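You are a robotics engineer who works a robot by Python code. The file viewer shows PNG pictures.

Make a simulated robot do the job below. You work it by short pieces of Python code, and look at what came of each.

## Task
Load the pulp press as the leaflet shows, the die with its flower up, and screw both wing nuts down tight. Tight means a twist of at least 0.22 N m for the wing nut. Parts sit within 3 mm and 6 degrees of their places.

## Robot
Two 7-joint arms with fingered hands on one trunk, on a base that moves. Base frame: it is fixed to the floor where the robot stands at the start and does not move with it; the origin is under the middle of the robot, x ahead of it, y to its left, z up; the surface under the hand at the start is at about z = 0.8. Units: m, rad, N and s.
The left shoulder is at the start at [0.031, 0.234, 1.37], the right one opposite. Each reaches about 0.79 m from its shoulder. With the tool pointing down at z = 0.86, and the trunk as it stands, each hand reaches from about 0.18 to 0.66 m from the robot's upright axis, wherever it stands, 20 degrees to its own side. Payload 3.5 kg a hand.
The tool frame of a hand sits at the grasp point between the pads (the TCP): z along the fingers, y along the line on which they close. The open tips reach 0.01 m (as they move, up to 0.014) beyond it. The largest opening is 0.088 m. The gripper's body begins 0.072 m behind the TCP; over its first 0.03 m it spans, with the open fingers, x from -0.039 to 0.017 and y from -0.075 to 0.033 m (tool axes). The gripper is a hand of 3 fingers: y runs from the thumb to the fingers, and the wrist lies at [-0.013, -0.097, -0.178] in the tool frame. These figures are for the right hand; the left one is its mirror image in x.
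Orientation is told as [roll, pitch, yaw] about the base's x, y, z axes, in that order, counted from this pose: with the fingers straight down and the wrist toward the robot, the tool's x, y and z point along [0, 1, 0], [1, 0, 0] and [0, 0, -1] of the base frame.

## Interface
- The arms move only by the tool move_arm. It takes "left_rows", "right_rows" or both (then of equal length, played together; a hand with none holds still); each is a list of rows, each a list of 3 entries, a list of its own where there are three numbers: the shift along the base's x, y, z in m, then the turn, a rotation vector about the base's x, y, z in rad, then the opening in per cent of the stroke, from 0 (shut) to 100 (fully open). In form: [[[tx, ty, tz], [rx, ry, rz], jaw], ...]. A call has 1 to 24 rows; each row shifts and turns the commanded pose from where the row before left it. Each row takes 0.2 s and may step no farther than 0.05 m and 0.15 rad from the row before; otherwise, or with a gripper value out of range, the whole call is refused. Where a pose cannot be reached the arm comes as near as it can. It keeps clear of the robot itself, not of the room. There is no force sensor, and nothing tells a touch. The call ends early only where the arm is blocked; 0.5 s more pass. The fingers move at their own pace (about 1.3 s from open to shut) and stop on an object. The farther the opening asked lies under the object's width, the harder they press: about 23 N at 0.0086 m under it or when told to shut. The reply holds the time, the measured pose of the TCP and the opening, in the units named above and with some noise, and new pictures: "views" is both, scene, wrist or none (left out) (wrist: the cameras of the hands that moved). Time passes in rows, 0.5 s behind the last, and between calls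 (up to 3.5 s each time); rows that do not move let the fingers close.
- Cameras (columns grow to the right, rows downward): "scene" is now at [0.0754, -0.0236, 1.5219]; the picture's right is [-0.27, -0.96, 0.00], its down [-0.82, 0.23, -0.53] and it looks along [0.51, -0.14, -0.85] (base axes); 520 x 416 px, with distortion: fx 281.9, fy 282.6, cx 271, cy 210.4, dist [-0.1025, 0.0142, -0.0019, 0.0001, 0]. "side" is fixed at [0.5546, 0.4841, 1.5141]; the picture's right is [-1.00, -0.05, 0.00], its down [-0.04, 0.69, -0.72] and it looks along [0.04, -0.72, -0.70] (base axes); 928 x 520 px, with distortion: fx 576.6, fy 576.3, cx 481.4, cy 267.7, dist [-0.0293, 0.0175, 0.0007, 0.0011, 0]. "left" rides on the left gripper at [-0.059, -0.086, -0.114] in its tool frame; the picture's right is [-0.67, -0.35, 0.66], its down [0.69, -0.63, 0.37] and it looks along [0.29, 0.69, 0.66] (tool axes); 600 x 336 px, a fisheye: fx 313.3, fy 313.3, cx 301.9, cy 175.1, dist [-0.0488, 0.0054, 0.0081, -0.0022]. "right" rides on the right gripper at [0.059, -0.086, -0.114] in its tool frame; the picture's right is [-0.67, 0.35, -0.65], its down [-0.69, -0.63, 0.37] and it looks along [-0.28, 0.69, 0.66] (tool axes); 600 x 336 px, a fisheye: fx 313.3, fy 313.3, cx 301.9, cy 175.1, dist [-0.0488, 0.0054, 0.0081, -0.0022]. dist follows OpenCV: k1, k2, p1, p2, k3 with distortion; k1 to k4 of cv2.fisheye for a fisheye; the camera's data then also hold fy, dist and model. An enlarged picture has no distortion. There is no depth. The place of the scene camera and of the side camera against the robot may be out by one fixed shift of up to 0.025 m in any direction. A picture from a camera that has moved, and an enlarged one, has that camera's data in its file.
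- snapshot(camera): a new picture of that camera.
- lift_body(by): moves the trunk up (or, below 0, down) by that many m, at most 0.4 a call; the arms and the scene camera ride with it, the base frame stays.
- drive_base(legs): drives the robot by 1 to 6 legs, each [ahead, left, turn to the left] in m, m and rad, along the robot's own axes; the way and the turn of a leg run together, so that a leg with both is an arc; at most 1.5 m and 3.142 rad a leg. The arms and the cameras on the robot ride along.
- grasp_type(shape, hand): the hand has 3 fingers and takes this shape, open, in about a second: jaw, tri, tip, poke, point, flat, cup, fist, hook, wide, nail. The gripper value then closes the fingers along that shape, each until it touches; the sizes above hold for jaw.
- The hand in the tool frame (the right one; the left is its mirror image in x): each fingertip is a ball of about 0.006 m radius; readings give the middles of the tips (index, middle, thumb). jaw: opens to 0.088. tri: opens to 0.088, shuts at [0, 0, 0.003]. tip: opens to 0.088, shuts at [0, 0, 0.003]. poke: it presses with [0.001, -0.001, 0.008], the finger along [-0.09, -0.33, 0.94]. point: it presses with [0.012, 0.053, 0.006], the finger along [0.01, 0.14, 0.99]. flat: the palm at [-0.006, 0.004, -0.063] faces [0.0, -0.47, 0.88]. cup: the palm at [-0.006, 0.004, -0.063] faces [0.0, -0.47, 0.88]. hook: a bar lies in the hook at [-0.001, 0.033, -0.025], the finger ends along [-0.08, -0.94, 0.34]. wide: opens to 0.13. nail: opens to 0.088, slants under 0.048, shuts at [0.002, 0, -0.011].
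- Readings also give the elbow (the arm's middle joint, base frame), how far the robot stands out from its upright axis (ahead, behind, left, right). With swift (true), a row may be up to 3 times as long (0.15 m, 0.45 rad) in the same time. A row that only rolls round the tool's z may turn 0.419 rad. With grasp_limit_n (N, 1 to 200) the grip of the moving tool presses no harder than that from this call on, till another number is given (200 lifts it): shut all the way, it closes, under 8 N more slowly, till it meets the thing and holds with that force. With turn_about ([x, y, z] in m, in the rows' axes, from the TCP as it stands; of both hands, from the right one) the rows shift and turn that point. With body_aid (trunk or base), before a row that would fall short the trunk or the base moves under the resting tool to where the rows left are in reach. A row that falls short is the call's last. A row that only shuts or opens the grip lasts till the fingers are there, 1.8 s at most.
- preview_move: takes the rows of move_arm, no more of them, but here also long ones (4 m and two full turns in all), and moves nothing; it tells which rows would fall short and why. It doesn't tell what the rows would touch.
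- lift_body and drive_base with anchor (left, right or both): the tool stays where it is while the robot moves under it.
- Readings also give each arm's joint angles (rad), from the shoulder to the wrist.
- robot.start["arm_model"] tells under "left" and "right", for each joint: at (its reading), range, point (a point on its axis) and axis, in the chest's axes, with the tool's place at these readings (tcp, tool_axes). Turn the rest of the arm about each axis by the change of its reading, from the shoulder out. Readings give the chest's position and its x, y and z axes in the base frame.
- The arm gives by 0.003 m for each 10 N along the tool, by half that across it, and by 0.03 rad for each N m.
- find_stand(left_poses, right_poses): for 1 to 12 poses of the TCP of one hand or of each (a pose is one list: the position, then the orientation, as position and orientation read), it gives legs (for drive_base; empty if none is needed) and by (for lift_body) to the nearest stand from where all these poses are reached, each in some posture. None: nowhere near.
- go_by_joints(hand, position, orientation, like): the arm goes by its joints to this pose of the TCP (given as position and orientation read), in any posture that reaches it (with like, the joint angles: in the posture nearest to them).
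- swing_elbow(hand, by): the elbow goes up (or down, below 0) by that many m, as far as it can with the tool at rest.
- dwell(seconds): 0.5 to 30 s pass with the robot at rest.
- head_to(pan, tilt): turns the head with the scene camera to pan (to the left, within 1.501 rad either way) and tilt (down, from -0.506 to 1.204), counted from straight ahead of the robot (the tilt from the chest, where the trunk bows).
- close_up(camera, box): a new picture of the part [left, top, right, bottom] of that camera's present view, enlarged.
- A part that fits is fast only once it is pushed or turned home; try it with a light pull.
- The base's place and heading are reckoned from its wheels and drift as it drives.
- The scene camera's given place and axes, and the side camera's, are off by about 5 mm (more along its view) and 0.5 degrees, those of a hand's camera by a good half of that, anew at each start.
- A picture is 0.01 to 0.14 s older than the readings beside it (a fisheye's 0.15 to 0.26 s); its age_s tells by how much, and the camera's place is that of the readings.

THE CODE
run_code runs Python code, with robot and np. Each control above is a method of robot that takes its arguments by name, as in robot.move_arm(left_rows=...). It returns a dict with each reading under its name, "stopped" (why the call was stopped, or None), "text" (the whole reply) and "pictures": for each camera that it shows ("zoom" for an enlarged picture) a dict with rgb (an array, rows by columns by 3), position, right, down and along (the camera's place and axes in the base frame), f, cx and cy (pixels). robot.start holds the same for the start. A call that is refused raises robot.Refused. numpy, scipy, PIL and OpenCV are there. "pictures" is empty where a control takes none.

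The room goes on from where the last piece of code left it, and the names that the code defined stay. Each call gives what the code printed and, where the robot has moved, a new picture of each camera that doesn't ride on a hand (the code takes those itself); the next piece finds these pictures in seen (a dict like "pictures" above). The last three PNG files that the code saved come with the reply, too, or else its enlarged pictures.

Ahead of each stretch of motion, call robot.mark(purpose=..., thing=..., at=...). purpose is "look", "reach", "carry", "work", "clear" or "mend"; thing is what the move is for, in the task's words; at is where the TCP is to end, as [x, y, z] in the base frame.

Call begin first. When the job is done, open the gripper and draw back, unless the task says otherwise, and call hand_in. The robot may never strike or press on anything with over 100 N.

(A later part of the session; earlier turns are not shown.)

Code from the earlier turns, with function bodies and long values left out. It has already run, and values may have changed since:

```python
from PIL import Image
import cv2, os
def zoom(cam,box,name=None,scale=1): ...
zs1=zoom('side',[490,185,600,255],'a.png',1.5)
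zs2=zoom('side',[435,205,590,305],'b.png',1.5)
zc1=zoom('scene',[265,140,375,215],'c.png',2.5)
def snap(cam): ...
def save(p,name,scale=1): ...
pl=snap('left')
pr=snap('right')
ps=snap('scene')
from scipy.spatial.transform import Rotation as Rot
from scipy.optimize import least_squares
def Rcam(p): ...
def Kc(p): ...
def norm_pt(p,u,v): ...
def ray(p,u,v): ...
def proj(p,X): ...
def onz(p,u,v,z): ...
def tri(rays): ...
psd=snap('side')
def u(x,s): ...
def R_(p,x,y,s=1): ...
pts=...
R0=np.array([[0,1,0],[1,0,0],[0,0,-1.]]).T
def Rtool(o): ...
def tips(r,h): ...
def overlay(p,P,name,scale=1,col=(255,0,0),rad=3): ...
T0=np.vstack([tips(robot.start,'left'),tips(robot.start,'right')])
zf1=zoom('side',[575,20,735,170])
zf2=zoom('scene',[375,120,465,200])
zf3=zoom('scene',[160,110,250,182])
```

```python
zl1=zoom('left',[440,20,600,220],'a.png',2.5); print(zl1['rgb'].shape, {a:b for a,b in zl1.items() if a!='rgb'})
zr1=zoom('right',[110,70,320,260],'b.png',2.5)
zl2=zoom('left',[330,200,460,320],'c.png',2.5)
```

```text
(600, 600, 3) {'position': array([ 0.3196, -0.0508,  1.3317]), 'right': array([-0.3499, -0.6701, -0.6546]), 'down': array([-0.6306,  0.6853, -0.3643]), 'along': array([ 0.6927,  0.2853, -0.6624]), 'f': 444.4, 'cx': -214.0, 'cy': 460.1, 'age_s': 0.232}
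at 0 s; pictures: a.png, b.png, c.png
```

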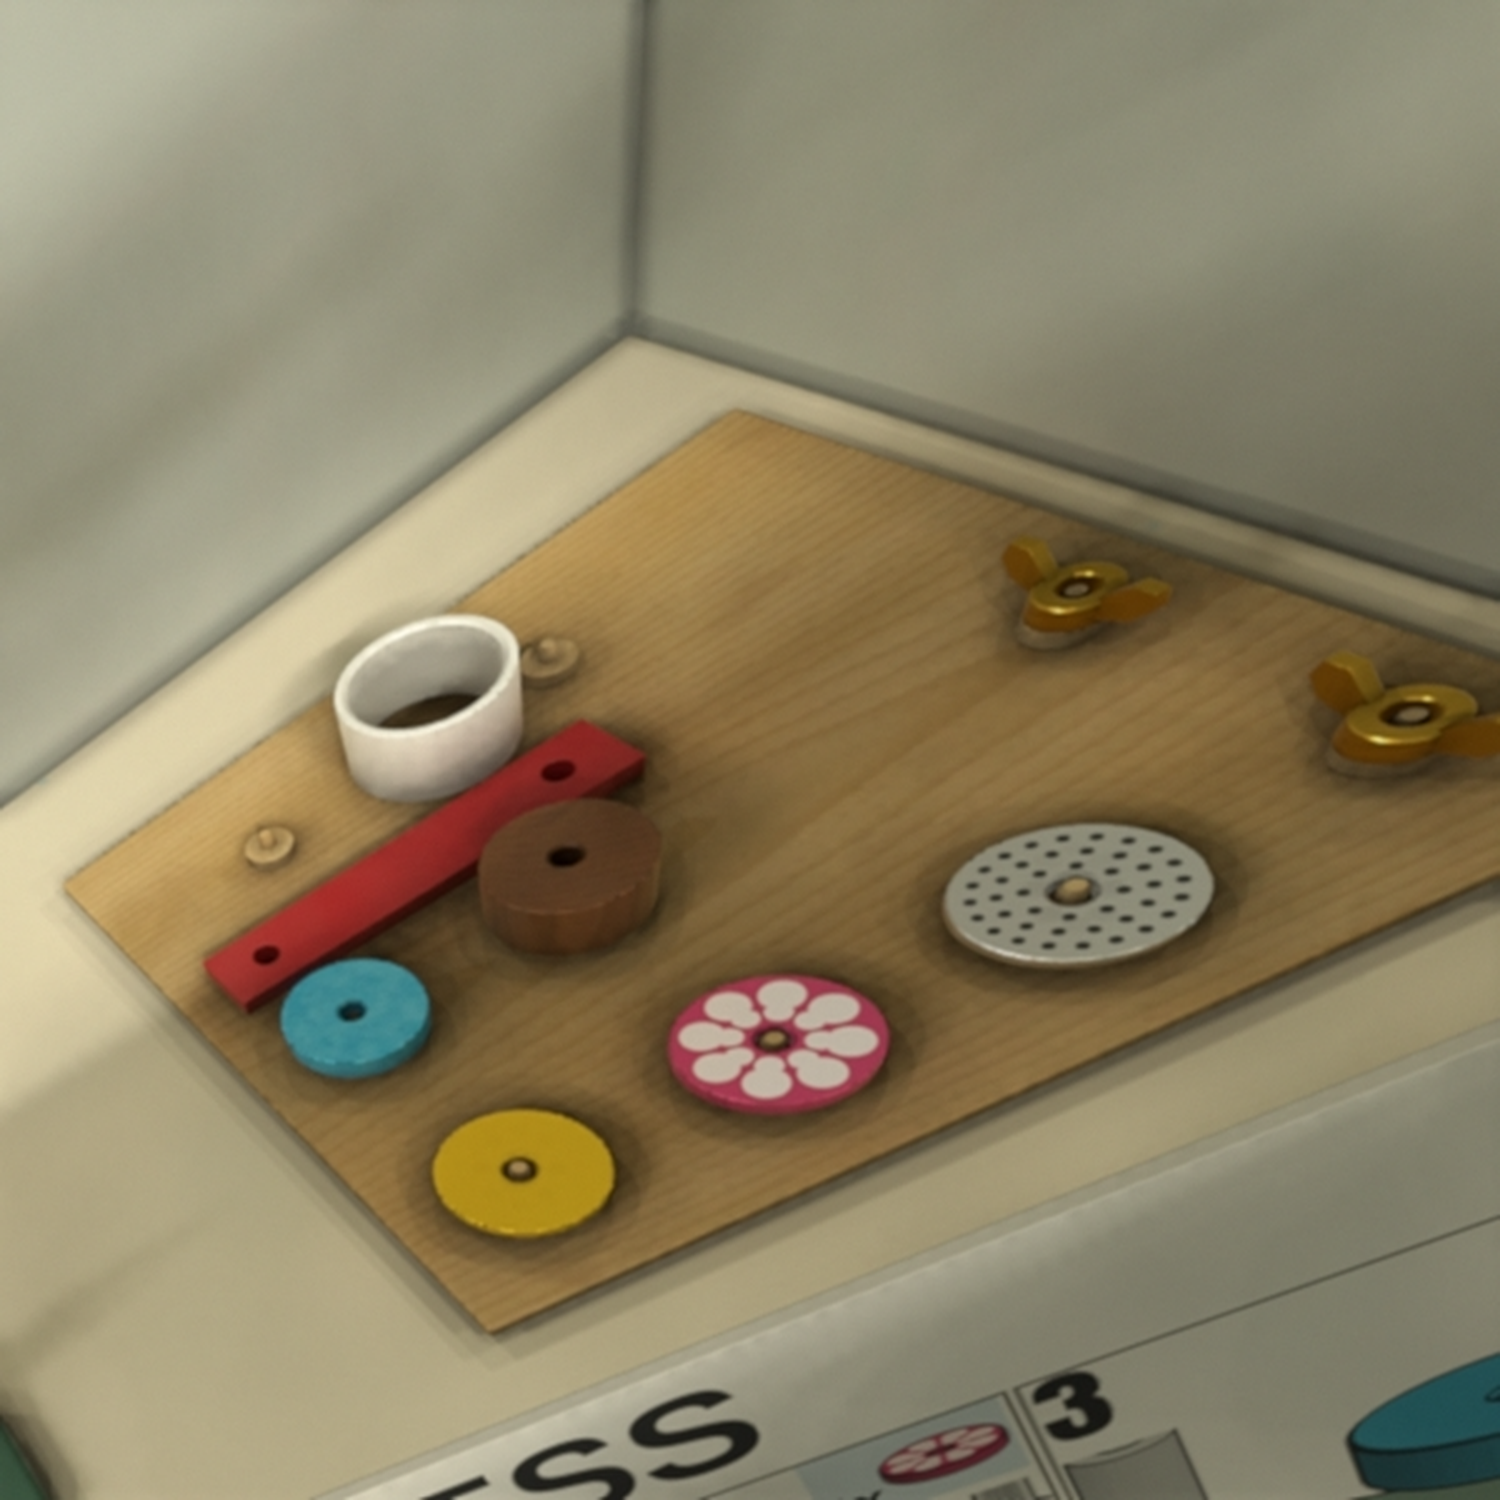

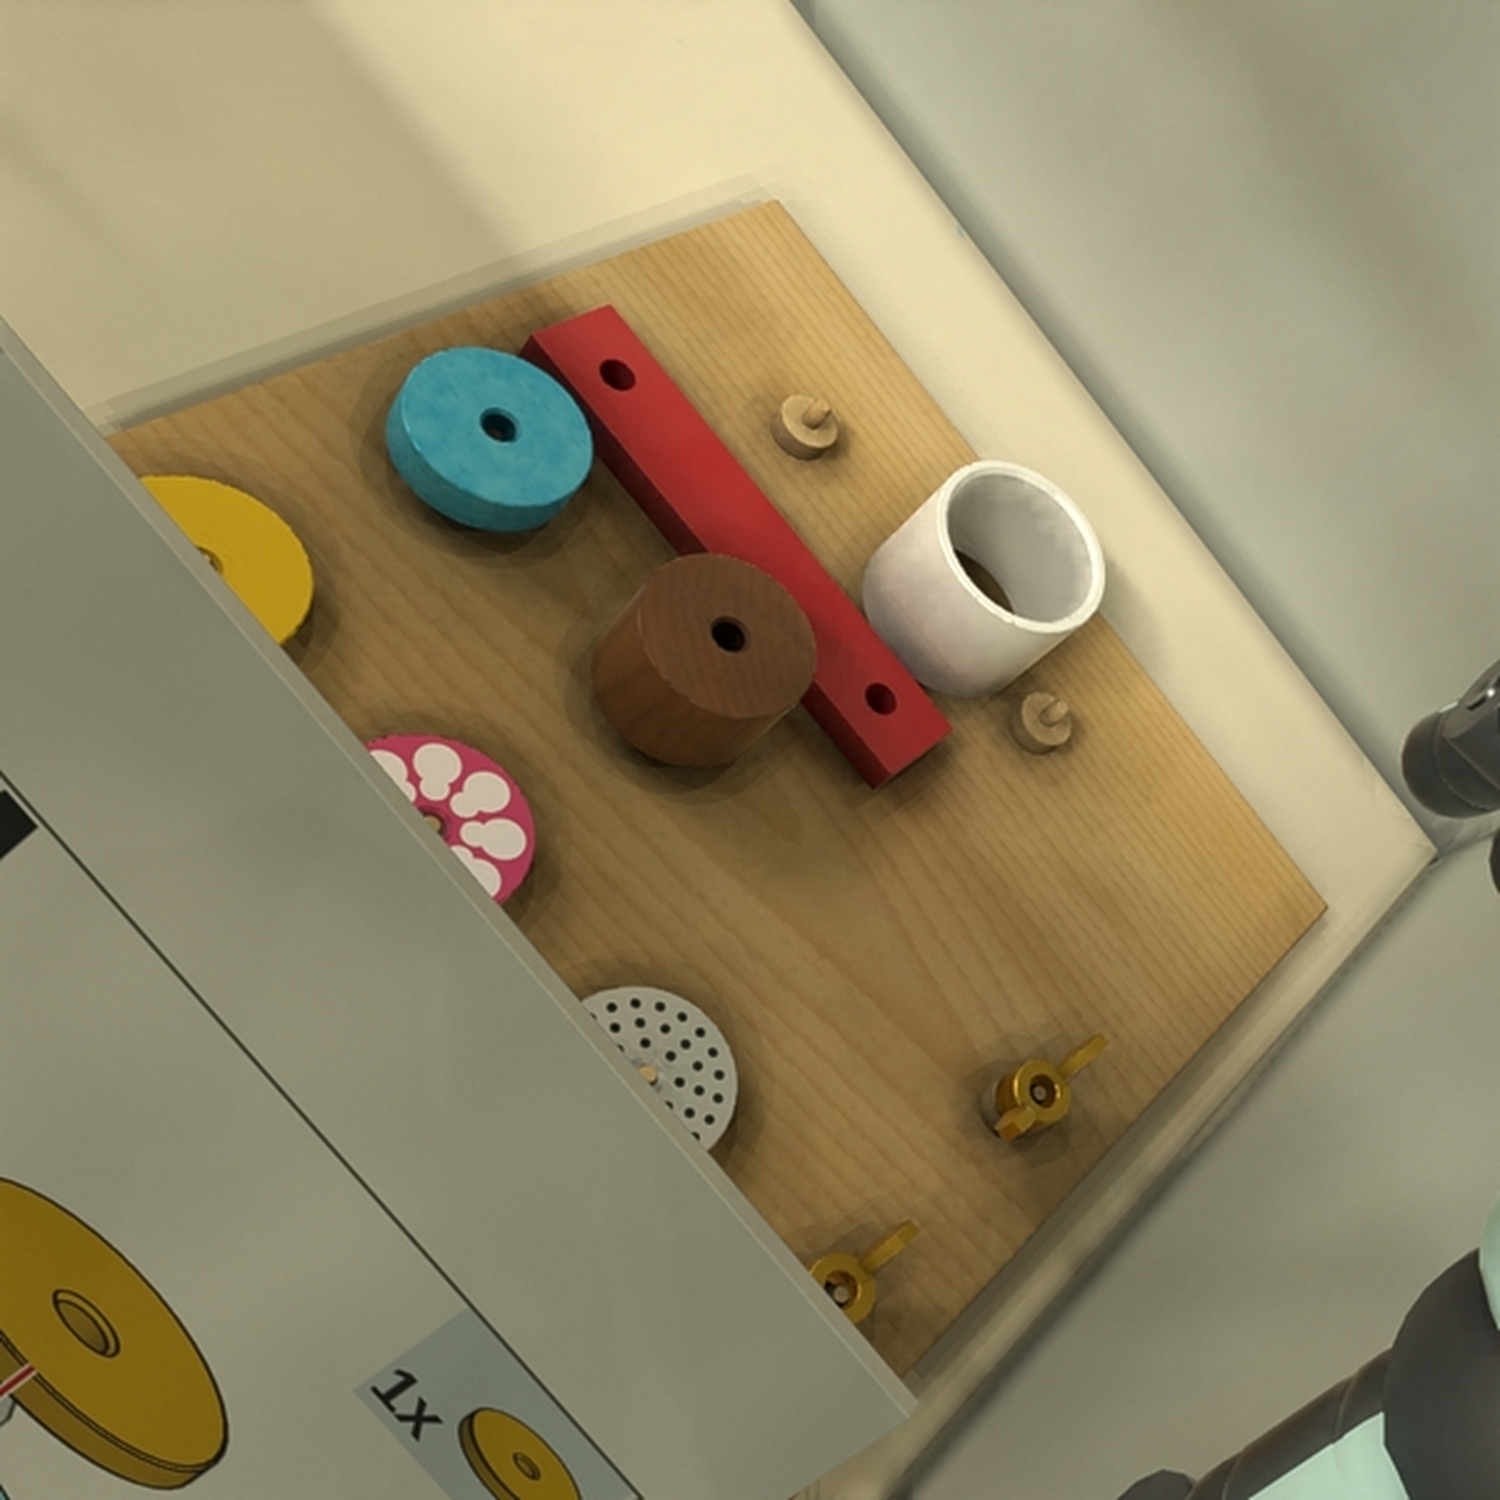

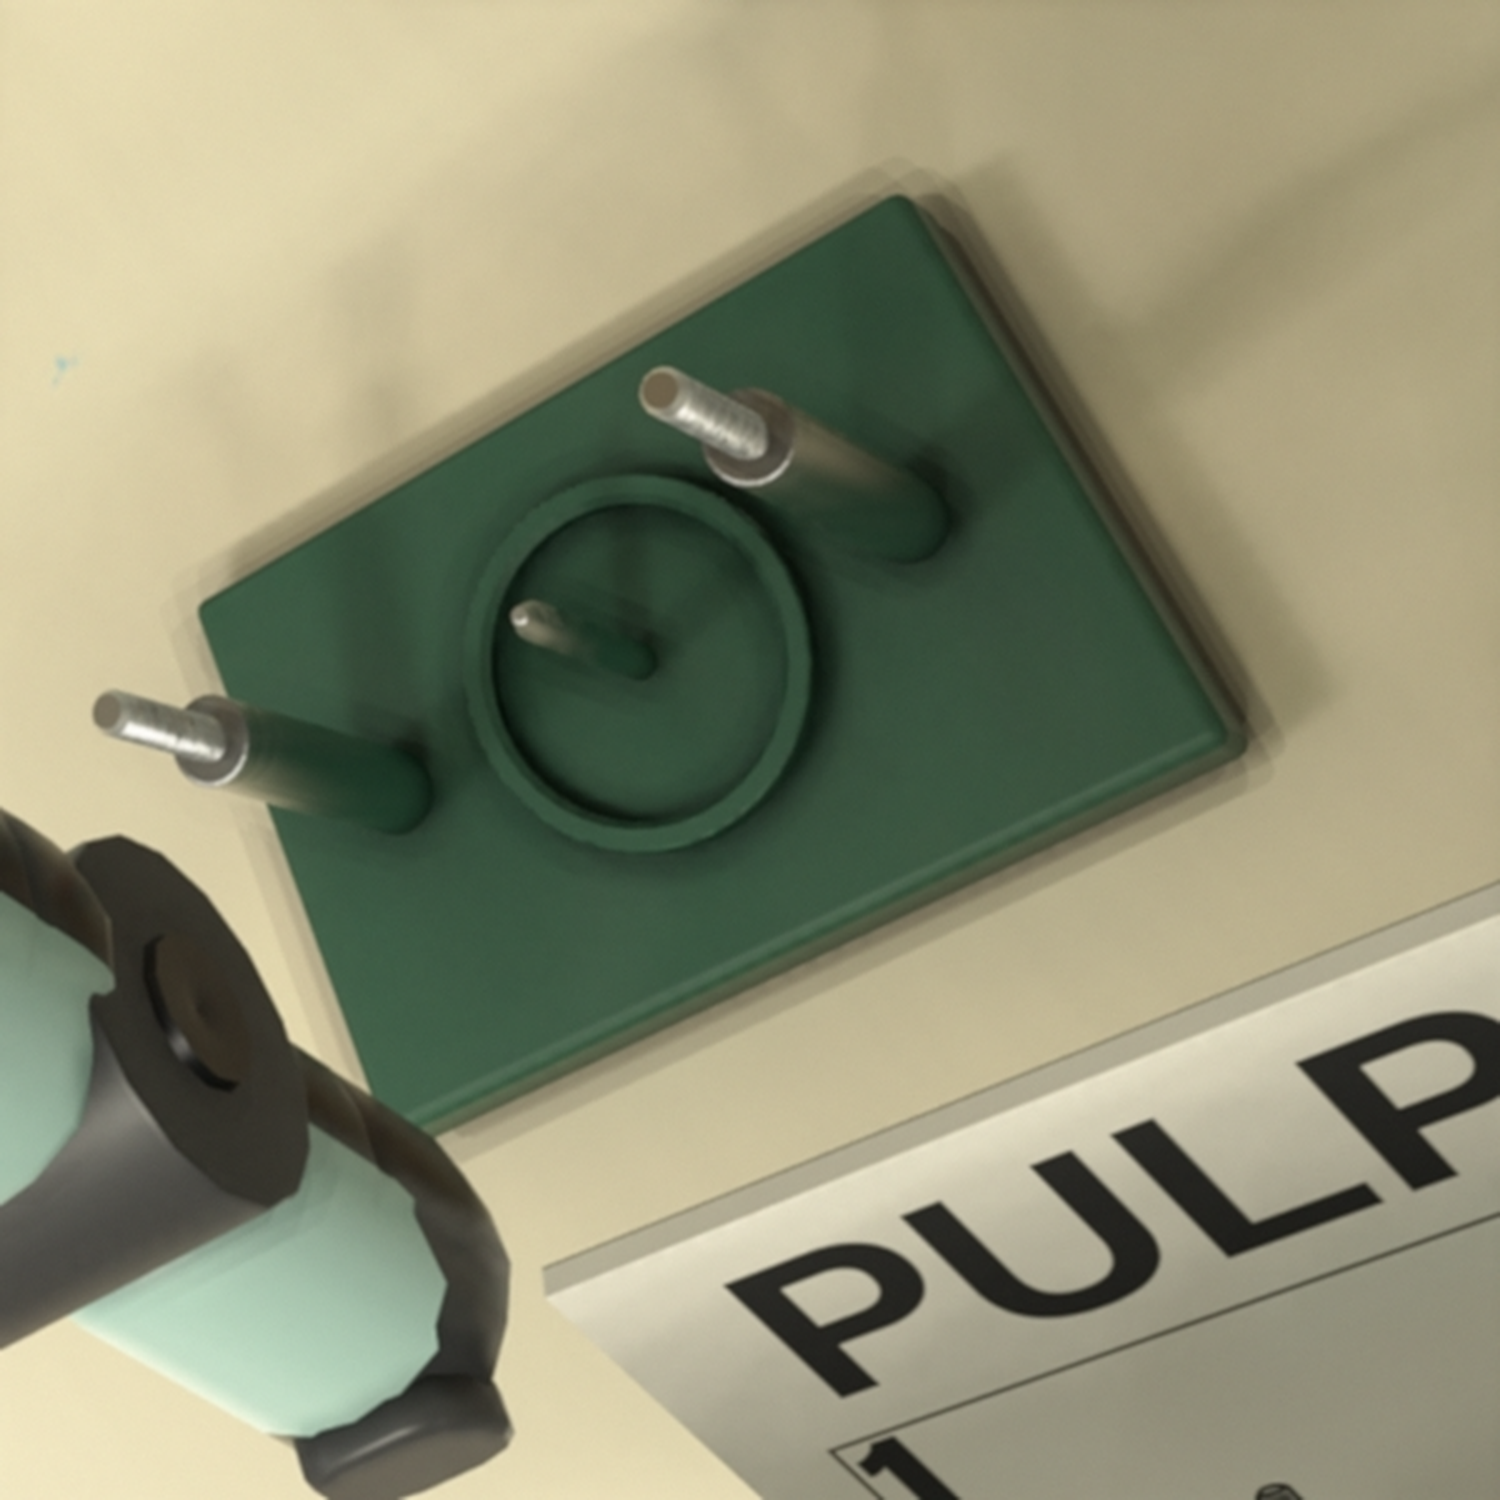

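```python
zs3=zoom('side',[440,350,580,515],'a.png',2)
zc2=zoom('scene',[152,180,238,248],'b.png',2.5)
zs4=zoom('side',[560,95,760,470],'c.png',2)
```

```text
at 0 s; pictures: a.png, b.png, c.png
```

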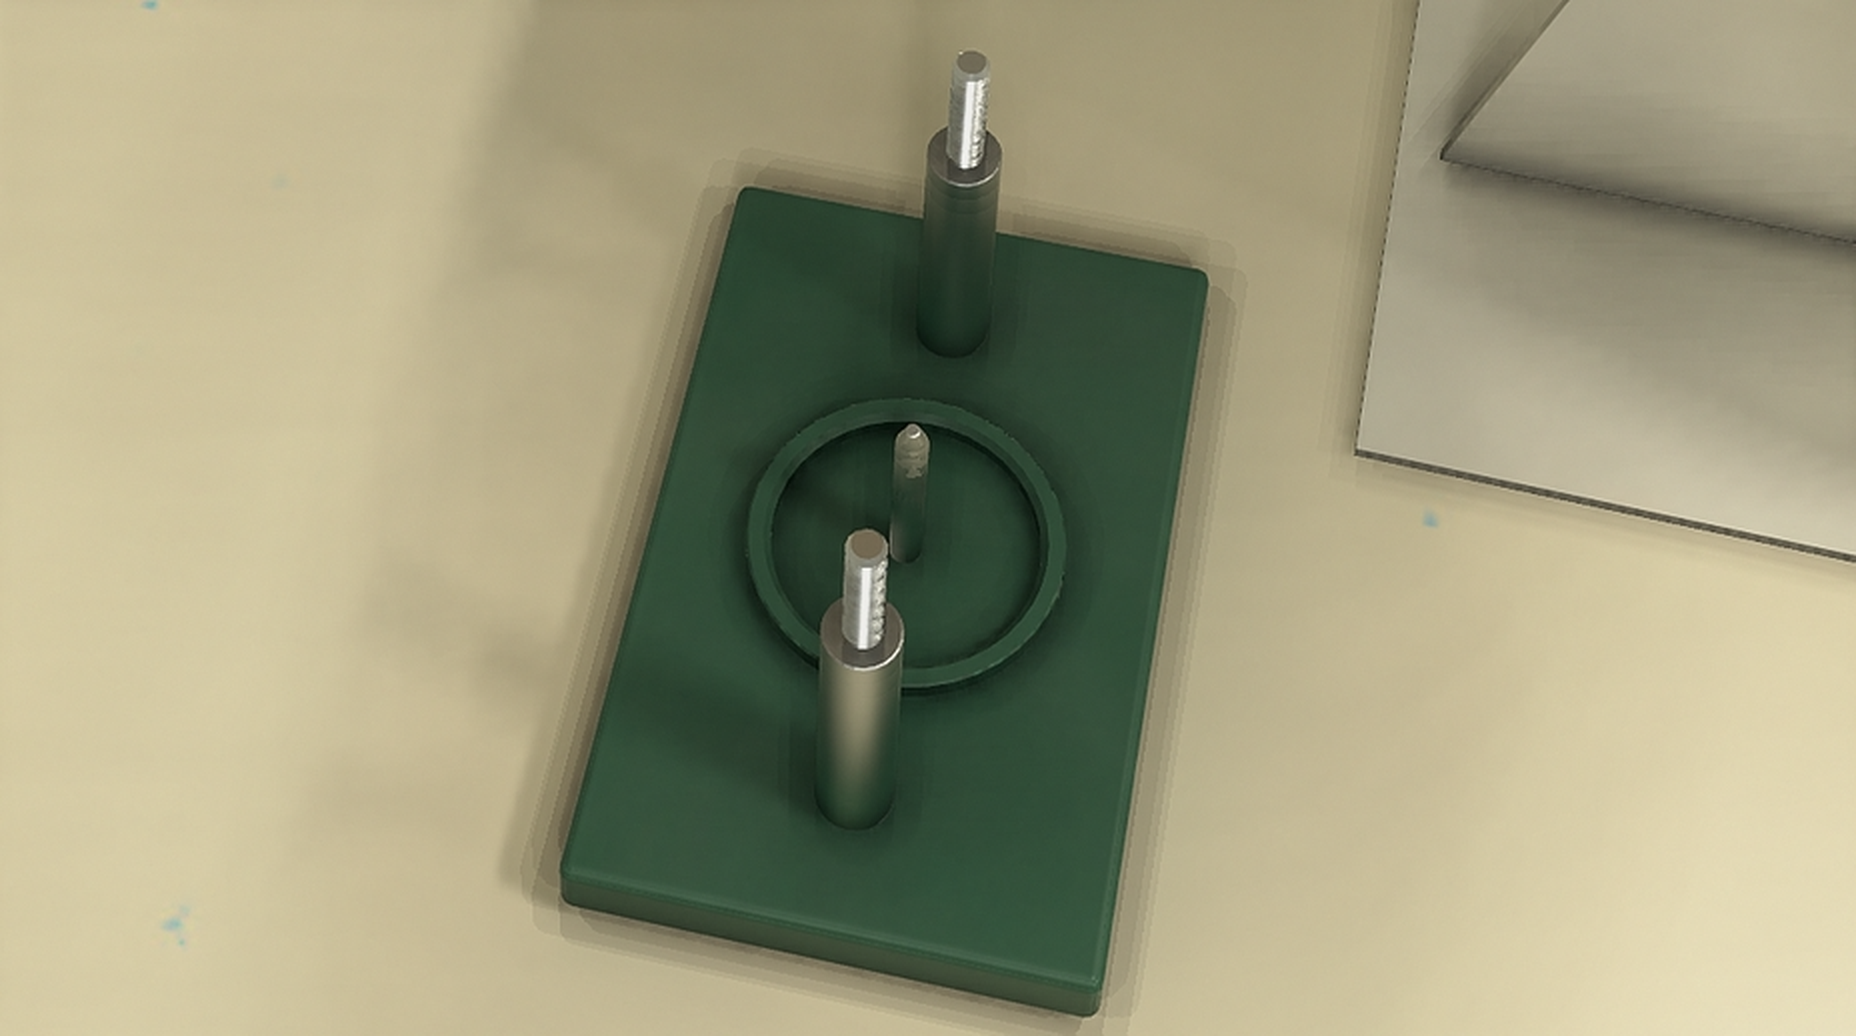

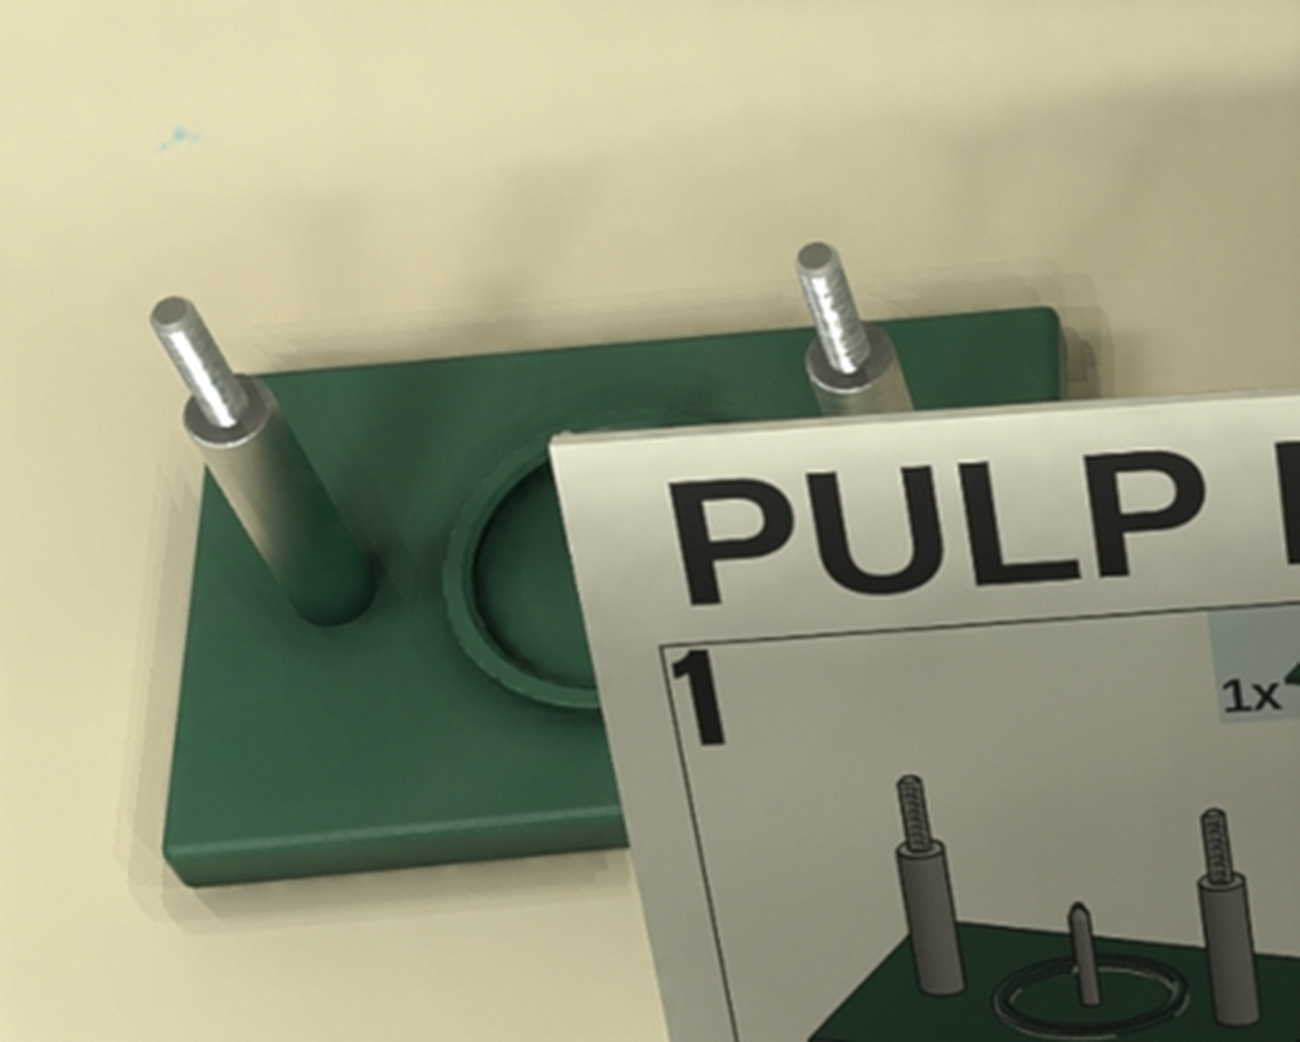

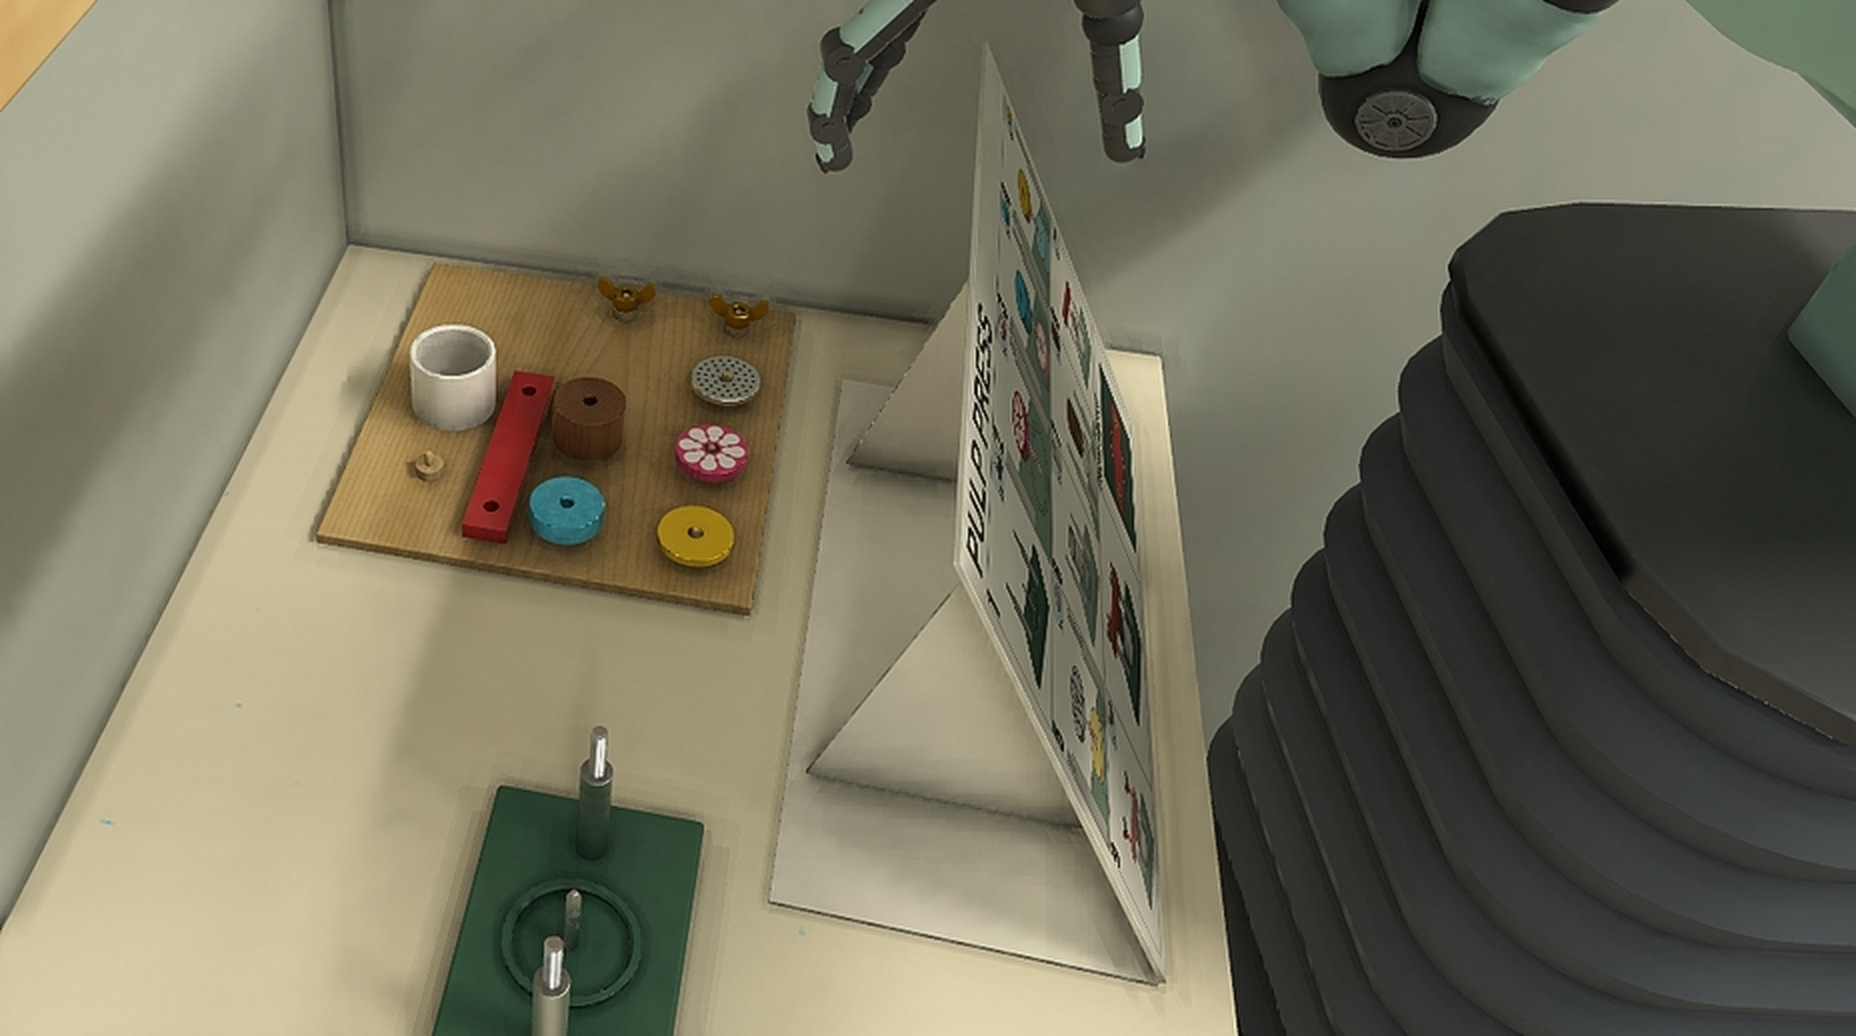

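```python
OBS=[]  # cam, pos, R, dircam, name or xyz, sigma
def ob(cam,p,x,y,s,tgt,sig=None):
    d=norm_pt(p,u(x,s),u(y,s))
    if sig is None: sig={'side':0.0003,'scene':0.0006,'left':0.001,'right':0.001}[cam]
    OBS.append((cam,np.array(p['position'],float),Rcam(p),d,tgt,sig))
for n,(x,y) in dict(blue=(637,557),brown=(703,269),barL=(423,568),barR=(530,242),yellow=(1001,643),die=(1047,404),sieve=(1087,206),pegL=(247,416),sleeve=(316,130),barC1=(342,620),barC2=(467,640),barC3=(490,186),barC4=(603,201),bNR=(1284,23)).items(): ob('side',zs2,x,y,1.5,n)
for n,(x,y) in dict(nut1=(492,171),nut2=(945,237),w1a=(400,113),w1b=(592,139),w2a=(852,180),w2b=(1049,206)).items(): ob('side',zs1,x,y,1.5,n)
for n,(x,y) in dict(postR=(971,62),postL=(866,544),pin=(913,431),shR=(964,154),shL=(862,633),spot=(174,923),ring=(907,541)).items(): ob('side',zs3,x,y,2,n)
for n,(x,y) in dict(bFL=(317,536),bFR=(433,265),bNL=(749,607),corner=(350,245),leafTL=(957,568),leafTR=(987,44)).items(): ob('side',zs4,x,y,2,n,0.001)
for n,(x,y) in dict(blue=(266,677),brown=(566,609),barL=(228,559),barR=(639,527),nut1=(1095,615),pegL=(324,402),pegR=(724,373),sleeve=(583,310),barC1=(153,526),barC2=(163,605),barC3=(697,484),barC4=(717,563),bFL=(61,315),bFR=(1042,244),corner=(1035,86),w1a=(1085,543),w1b=(1116,645)).items(): ob('scene',zc1,x,y,2.5,n)
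for n,(x,y) in dict(postL=(171,311),postR=(816,256),shL=(229,409),shR=(849,357),spot=(179,134),leafTL=(551,440)).items(): ob('scene',zc2,x,y,2.5,n)
ob('scene',zf2,290,784,2,'leafTR',0.001)
for n,(x,y) in dict(blue=(351,1011),brown=(566,856),barL=(266,955),barR=(558,770),yellow=(519,1169),die=(772,1039),sieve=(1074,890),nut1=(1078,587),nut2=(1411,712),pegL=(267,834),pegR=(548,646),sleeve=(428,678),barC1=(205,965),barC2=(247,1006),barC3=(582,720),barC4=(646,758),bFL=(65,886),bFR=(738,408),bNL=(492,1332),corner=(630,337),w1a=(1027,545),w1b=(1153,587),w2a=(1345,662)).items(): ob('left',zl1,x,y,2.5,n)
for n,(x,y) in dict(postR=(659,391),postL=(108,713),pin=(520,619),shR=(749,437),shL=(212,740),spot=(63,364),ring=(638,661),leafTL=(545,1283)).items(): ob('left',zl2,x,y,2.5,n)
for n,(x,y) in dict(blue=(499,425),brown=(729,634),barL=(618,375),barR=(880,699),nut1=(1043,1090),nut2=(846,1286),pegL=(824,408),pegR=(1060,707),sleeve=(1021,547),barC1=(610,305),barC2=(533,337),barC3=(952,731),barC4=(888,781),bFL=(778,200),bFR=(1327,907),corner=(1435,852),leafTR=(917,1418),w1a=(1099,1043),w1b=(1016,1122),w2a=(908,1231)).items(): ob('right',zr1,x,y,2.5,n)
ob('side',zf1,423,674,1.5,T0[1],0.001);ob('side',zf1,958,654,1.5,T0[2],0.001);ob('side',zf1,555,270,1.5,T0[3],0.001)
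ob('scene',zf2,219,351,2,T0[3],0.002);ob('scene',zf2,294,338,2,T0[4],0.002);ob('scene',zf2,536,750,2,T0[5],0.002);ob('scene',zf3,539,610,2,T0[2],0.003)
ob('right',pr,627,327,2,T0[3],0.005);ob('right',pr,656,360,2,T0[4],0.005);ob('right',pr,482,645,2,T0[5],0.008)
ob('left',pl,585,326,2,T0[0],0.005);ob('left',pl,555,358,2,T0[1],0.005);ob('left',pl,728,643,2,T0[2],0.008)
CAMS=['side','scene','left','right']
LEVEL=[['bFL','bFR','bNL','bNR'],['postL','postR'],['shL','shR'],['barL','barR','barC1','barC2','barC3','barC4'],['nut1','nut2'],['pegL','pegR'],['leafTL','leafTR'],['spot','corner'],['w1a','w1b','w2a','w2b']]
VERT=[['postL','shL'],['postR','shR'],['pin','ring']]
def corr(cam,pos,R,c):
    return pos+(c[:3] if cam in('side','scene') else R@c[:3]), R@Rot.from_rotvec(c[3:]).as_matrix()
def bundle(verbose=True):
    global CAL,PT
    names=sorted({o[4] for o in OBS if isinstance(o[4],str)})
    x0=[]
    for n in names:
        rs=[(o[1],o[2]@o[3]) for o in OBS if isinstance(o[4],str) and o[4]==n]
        x0+=list(tri(rs)[0]) if len(rs)>1 else list(rs[0][0]+rs[0][1]*(0.81-rs[0][0][2])/rs[0][1][2])
    x0=np.r_[np.zeros(27),x0]; idx={n:i for i,n in enumerate(names)}
    def res(x,det=False):
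        C={c:x[6*i:6*i+6] for i,c in enumerate(CAMS)}; sh=x[24:27]; P=x[27:].reshape(-1,3); r=[]
        dR={c:Rot.from_rotvec(C[c][3:]).as_matrix() for c in CAMS}
        for cam,pos,R,d,t,sig in OBS:
            X=P[idx[t]] if isinstance(t,str) else t
            p2=pos+(C[cam][:3] if cam in('side','scene') else R@C[cam][:3]); v=(R@dR[cam]).T@(X-p2); v/=np.linalg.norm(v)
            r.append((v-d)/sig)
        if det: return r
        r=list(np.concatenate(r))
        for c in CAMS:
            if c in('side','scene'): r+=list((C[c][:3]-sh)/0.006)+list(C[c][3:]/0.008)
            else: r+=list(C[c][:3]/0.003)+list(C[c][3:]/0.005)
        r+=list(sh/0.015)
        for g in LEVEL:
            z=np.array([P[idx[n]][2] for n in g if n in idx]); r+=list((z-z.mean())/0.0003)
        for a,b in VERT: r+=list((P[idx[a]]-P[idx[b]])[:2]/0.0002)
        return np.array(r)
    s=least_squares(res,x0,loss='soft_l1',f_scale=2,x_scale=0.01)
    CAL={c:s.x[6*i:6*i+6] for i,c in enumerate(CAMS)}; PT={n:s.x[27+3*i:30+3*i] for n,i in idx.items()}
    if verbose:
        print('cost',s.cost,len(OBS)); print(CAL)
        for o,e in zip(OBS,res(s.x,True)):
            if np.linalg.norm(e)>2.5: print('  big',o[0],o[4],np.linalg.norm(e).round(1))
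bundle()
for n,v in PT.items(): print(n,v)
def cal(cam,p):
    q=dict(p); pos,R=corr(cam,np.array(p['position'],float),Rcam(p),CAL[cam])
    q['position']=pos;q['right'],q['down'],q['along']=R.T; return q
```

```text
cost 47.255534447241224 121
{'side': array([-0.0096,  0.0085, -0.0023,  0.0032,  0.0021, -0.0038]), 'scene': array([-0.0007,  0.0151, -0.0055, -0.0012,  0.0028, -0.0021]), 'left': array([-0.0004,  0.0012,  0.0031, -0.0017, -0.0076, -0.0042]), 'right': array([ 0.0002, -0.0007,  0.002 ,  0.0007,  0.0032, -0.0037])}
  big right barC4 2.6
  big right w1b 3.7
  big right [ 0.2716 -0.3388  1.1331] 2.9
bFL [ 0.6935 -0.1798  0.8091]
bFR [ 0.6451 -0.4641  0.8091]
bNL [ 0.4295 -0.1342  0.8091]
bNR [ 0.3806 -0.4185  0.8091]
barC1 [ 0.603  -0.1808  0.8216]
barC2 [ 0.5759 -0.1763  0.8217]
barC3 [ 0.5782 -0.328   0.8215]
barC4 [ 0.5509 -0.3235  0.8215]
barL [ 0.5867 -0.1972  0.8219]
barR [ 0.568  -0.3074  0.8218]
blue [ 0.54   -0.1926  0.8325]
brown [ 0.5278 -0.2675  0.8503]
corner [ 0.7121 -0.4943  0.8013]
die [ 0.4492 -0.2524  0.8272]
leafTL [0.3913 0.0671 1.0646]
leafTR [ 0.3122 -0.3455  1.0646]
nut1 [ 0.5032 -0.4091  0.8295]
nut2 [ 0.425  -0.3947  0.8296]
pegL [ 0.6284 -0.2378  0.827 ]
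pegR [ 0.6091 -0.3471  0.827 ]
pin [0.5304 0.0974 0.866 ]
postL [0.5397 0.1525 0.9169]
postR [0.5217 0.0425 0.9169]
ring [0.5304 0.0973 0.8224]
shL [0.5397 0.1525 0.8847]
shR [0.5217 0.0424 0.8849]
sieve [ 0.4363 -0.3274  0.8228]
sleeve [ 0.6175 -0.3048  0.8555]
spot [0.675  0.1784 0.8014]
w1a [ 0.5198 -0.4117  0.8392]
w1b [ 0.4862 -0.4056  0.8393]
w2a [ 0.4416 -0.3972  0.8392]
w2b [ 0.4081 -0.3918  0.8393]
yellow [ 0.4618 -0.1791  0.8247]
at 0 s; pictures: none, as the robot has not moved
```

```python
cs2=cal('side',zs2); cs1=cal('side',zs1); cs3=cal('side',zs3); cs4=cal('side',zs4)
def rad_(p,C,x,y,s):
    o,d=ray(p,u(x,s),u(y,s)); n=np.cross(d,[0,0,1]); n/=np.linalg.norm(n); return abs((C-o)@n)
def zat(p,C,r,x,y,s):
    o,d=ray(p,u(x,s),u(y,s)); h=np.linalg.norm(d[:2]); t=((C[:2]-o[:2])@d[:2]/h-r)/h; return (o+t*d)[2]
for n,l,r_,yc,xb,yt,yb in [('blue',531,743,560,637,634,677),('brown',599,805,270,700,337,439),('die',945,1151,405,1046,474,499),('yellow',893,1110,648,1001,722,739),('sieve',988,1185,208,1086,270,283),('sleeve',194,436,132,318,207,354)]:
    C=PT[n]; r=(rad_(cs2,C,l,yc,1.5)+rad_(cs2,C,r_,yc,1.5))/2
    print(n,'D',round(2*r,4),'top',zat(cs2,C,r,xb,yt,1.5).round(4),'bot',zat(cs2,C,r,xb,yb,1.5).round(4))
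def wid(p,C,l,r_,y,s): return round(rad_(p,C,l,y,s)+rad_(p,C,r_,y,s),4)
print('sleeve inner',wid(cs2,PT['sleeve'],212,418,130,1.5),'holes: blue',wid(cs2,PT['blue'],619,656,558,1.5),wid(cs2,PT['blue'],614,661,558,1.5),'bar',wid(cs2,PT['barL'],401,446,568,1.5),'peg',wid(cs2,PT['pegL'],236,260,430,1.5),wid(cs2,PT['pegL'],209,289,450,1.5))
print('nut hub',wid(cs1,PT['nut2'],899,992,238,1.5),wid(cs1,PT['nut2'],888,991,290,1.5),'hole',wid(cs1,PT['nut2'],920,971,238,1.5),'span',wid(cs1,PT['nut2'],828,1068,220,1.5),'nut bottom',zat(cs1,PT['nut2'],0.0085,938,318,1.5),'stand bottom',zat(cs1,PT['nut2'],0.009,936,350,1.5))
print('stud',wid(cs3,PT['postL'],844,888,570,2),'post',wid(cs3,PT['postL'],820,904,633,2),'pin',wid(cs3,PT['pin'],894,930,460,2),'ring',wid(cs3,PT['ring'],771,1042,541,2),wid(cs3,PT['ring'],748,1066,541,2))
print('plate z',zat(cs3,PT['postL'],0.009,855,829,2),zat(cs3,PT['postR'],0.009,952,357,2),zat(cs3,PT['pin'],0.004,906,563,2))
print('plate corners',[onz(cs3,u(x,2),u(y,2),0.8195) for x,y in [(741,186),(1209,270),(1100,990),(560,874)]])
print('bar bottom',onz(cs2,u(342,1.5),u(654,1.5),0.8091))
for n,(x,y) in dict(baseNL=(770,902),baseNR=(840,381),triL=(807,771),triR=(847,462),BL=(1163,980),tblR=(1161,355),tbl2=(1236,1030),back=(0,930)).items(): print(n,onz(cs4,u(x,2),u(y,2),0.802))
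```

```text
blue D 0.0456 top 0.8323 bot 0.8192
brown D 0.0461 top 0.8504 bot 0.8196
die D 0.0456 top 0.8271 bot 0.8196
yellow D 0.0457 top 0.8244 bot 0.8192
sieve D 0.046 top 0.8225 bot 0.8186
sleeve D 0.0557 top 0.856 bot 0.8112
sleeve inner 0.0474 holes: blue 0.008 0.0101 bar 0.0098 peg 0.0054 0.018
nut hub 0.0158 0.0177 hole 0.0087 span 0.0408 nut bottom 0.8184220819664814 stand bottom 0.8117712507003076
stud 0.0081 post 0.0158 pin 0.0074 ring 0.057 0.0668
plate z 0.8230202890759057 0.8220259596834859 0.8207106192103618
plate corners [array([0.5705, 0.0072, 0.8195]), array([0.4635, 0.0239, 0.8195]), array([0.4907, 0.1895, 0.8195]), array([0.5971, 0.1723, 0.8195])]
bar bottom [ 0.6034 -0.1826  0.8091]
baseNL [0.43   0.0574 0.802 ]
baseNR [ 0.3543 -0.3541  0.802 ]
triL [ 0.4046 -0.0244  0.802 ]
triR [ 0.3578 -0.2721  0.802 ]
BL [0.2415 0.0896 0.802 ]
tblR [ 0.1251 -0.396   0.802 ]
tbl2 [0.2132 0.1138 0.802 ]
back [0.8143 0.095  0.802 ]
at 0 s; pictures: none, as the robot has not moved
```

```python
AM=robot.start['arm_model']
def rotm(a,t):
    K=np.array([[0,-a[2],a[1]],[a[2],0,-a[0]],[-a[1],a[0],0]]); return np.eye(3)+np.sin(t)*K+(1-np.cos(t))*K@K
MOD={}
for h in AM:
    m=AM[h]; ax=np.array(m['axis']); ax/=np.linalg.norm(ax,axis=1)[:,None]
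    U,_,Vt=np.linalg.svd(np.array(m['tool_axes']).T)
    MOD[h]=dict(at=np.array(m['at']),rng=np.array(m['range']),pt=np.array(m['point']),ax=ax,tcp=np.array(m['tcp']),R=U@Vt)
def chest(r):
    U,_,Vt=np.linalg.svd(np.array(r['chest axes']).T); return np.array(r['chest position']),U@Vt
def fk(h,q,ch):
    m=MOD[h]; R=ch[1].copy(); t=ch[0].copy(); P=[];A=[]
    for i in range(7):
        p=m['pt'][i]; P.append(R@p+t); A.append(R@m['ax'][i])
        Ri=rotm(m['ax'][i],q[i]-m['at'][i]); t=t+R@(p-Ri@p); R=R@Ri
    return R@m['tcp']+t,R@m['R'],np.array(P),np.array(A)
def ik(h,pos,Rt,q0,ch,it=60,null=None):
    q=np.array(q0,float); m=MOD[h]
    for k in range(it):
        p,R,P,A=fk(h,q,ch)
        e=np.r_[pos-p,0.3*Rot.from_matrix(Rt@R.T).as_rotvec()]
        if np.linalg.norm(e)<2e-4: return q,np.linalg.norm(e)
        J=np.vstack([np.cross(A,p-P).T,0.3*A.T])
        for _ in range(3):
            dq=J.T@np.linalg.solve(J@J.T+2e-4*np.eye(6),e)
            bad=((q>=m['rng'][:,1]-1e-6)&(dq>0))|((q<=m['rng'][:,0]+1e-6)&(dq<0))
            if not bad.any(): break
            J[:,bad]=0
        dq*=min(1,0.35/np.abs(dq).max())
        q=np.clip(q+dq,m['rng'][:,0],m['rng'][:,1])
    return q,np.linalg.norm(e)
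S=robot.start; CH=chest(S)
for h in AM:
    p,R,P,A=fk(h,S[h+'_joint angles'],CH); print(h,p,S[h+'_position']); print(P)
# leaflet geometry
LT0,LT1=PT['leafTL'],PT['leafTR']; LB0=np.array([0.2415,0.0896,0.802]); LB1=LB0+(LT1-LT0)
lu=(LT1-LT0); lL=np.linalg.norm(lu); lu/=lL; lv=LB0-LT0; lv-=lu*(lv@lu); lH=np.linalg.norm(lv); lv/=lH
def d_leaf(X):
    d=X-LT0; a=np.clip(d@lu,0,lL); b=np.clip(d@lv,0,lH)
    return np.linalg.norm(d-a[:,None]*lu-b[:,None]*lv,axis=1)
wd=np.array([0.1251,-0.396,0])-PT['corner']*[1,1,0]; wd/=np.linalg.norm(wd); wn=np.array([wd[1],-wd[0],0]); print('wall dir',wd,wn, np.degrees(np.arctan2(-wd[1],-wd[0])))
def d_wall(X): return (X-PT['corner'])@wn
def d_back(X): return (X-PT['corner'])@wd
print(d_wall(np.array([PT['nut1'],PT['nut2'],S['right_elbow'],S['right_position']])), d_back(np.array([PT['sleeve'],PT['pin']])))
print('leaf',lL,lH,lv)
r=robot.find_stand(right_poses=[[0.449,-0.252,0.825,0,0,0],[0.53,0.097,0.83,0,0,0]]); print(r)
r=robot.preview_move(right_rows=[[[0.13,0.087,0],[0,0,0],100],[[0,0,-0.31],[0,0,0],100]]); print(r)
zoom('side',[488,428,514,462],'a.png',1); zoom('left',[335,255,375,285],'b.png',1.5)
```

```text
left [0.4031 0.0092 1.2194] [0.4048, 0.0084, 1.2176]
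[[0.0108 0.1734 1.35  ]
 [0.0307 0.2345 1.3703]
 [0.1145 0.2647 1.3853]
 [0.3199 0.3081 1.42  ]
 [0.3347 0.2135 1.4154]
 [0.3061 0.022  1.3973]
 [0.3393 0.022  1.3534]]
right [ 0.3185 -0.3382  1.1353] [0.3213, -0.3395, 1.1336]
[[ 0.0108 -0.1727  1.35  ]
 [ 0.0135 -0.24    1.3501]
 [ 0.0254 -0.2606  1.263 ]
 [ 0.0788 -0.3202  1.0659]
 [ 0.14   -0.3393  1.1372]
 [ 0.2218 -0.3512  1.3132]
 [ 0.2549 -0.3511  1.2693]]
wall dir [-0.9863  0.1652  0.    ] [0.1652 0.9863 0.    ] -9.507768990841587
[0.0496 0.0508 0.0665 0.0881] [0.1246 0.2769]
leaf 0.42012266756201233 0.30309799373994106 [-0.4903  0.0939 -0.8665]
{'stopped': None, 'text': 'legs: [[0.0, 0.15, 0.0]]\nby: -0.2', 'legs': [[0.0, 0.15, 0.0]], 'by': -0.2, 'pictures': {}}
{'stopped': None, 'text': "right hand would fall short: row 2 (row 2: the arm would meet the robot's body; short by 0.007 m and 0.0 rad; another posture of the arm reaches the last pose; with body_aid the robot looks for a place from which the rows are in reach)\nright fingertips at the last pose, as now bent (base frame): [[0.498, -0.247, 0.823], [0.499, -0.261, 0.822], [0.399, -0.252, 0.824]]", 'right hand would fall short': "row 2 (row 2: the arm would meet the robot's body; short by 0.007 m and 0.0 rad; another posture of the arm reaches the last pose; with body_aid the robot looks for a place from which the rows are in reach)", 'right fingertips at the last pose, as now bent (base frame)': [[0.498, -0.247, 0.823], [0.499, -0.261, 0.822], [0.399, -0.252, 0.824]], 'pictures': {}}
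at 0 s; pictures: scene, side, a.png, b.png
```

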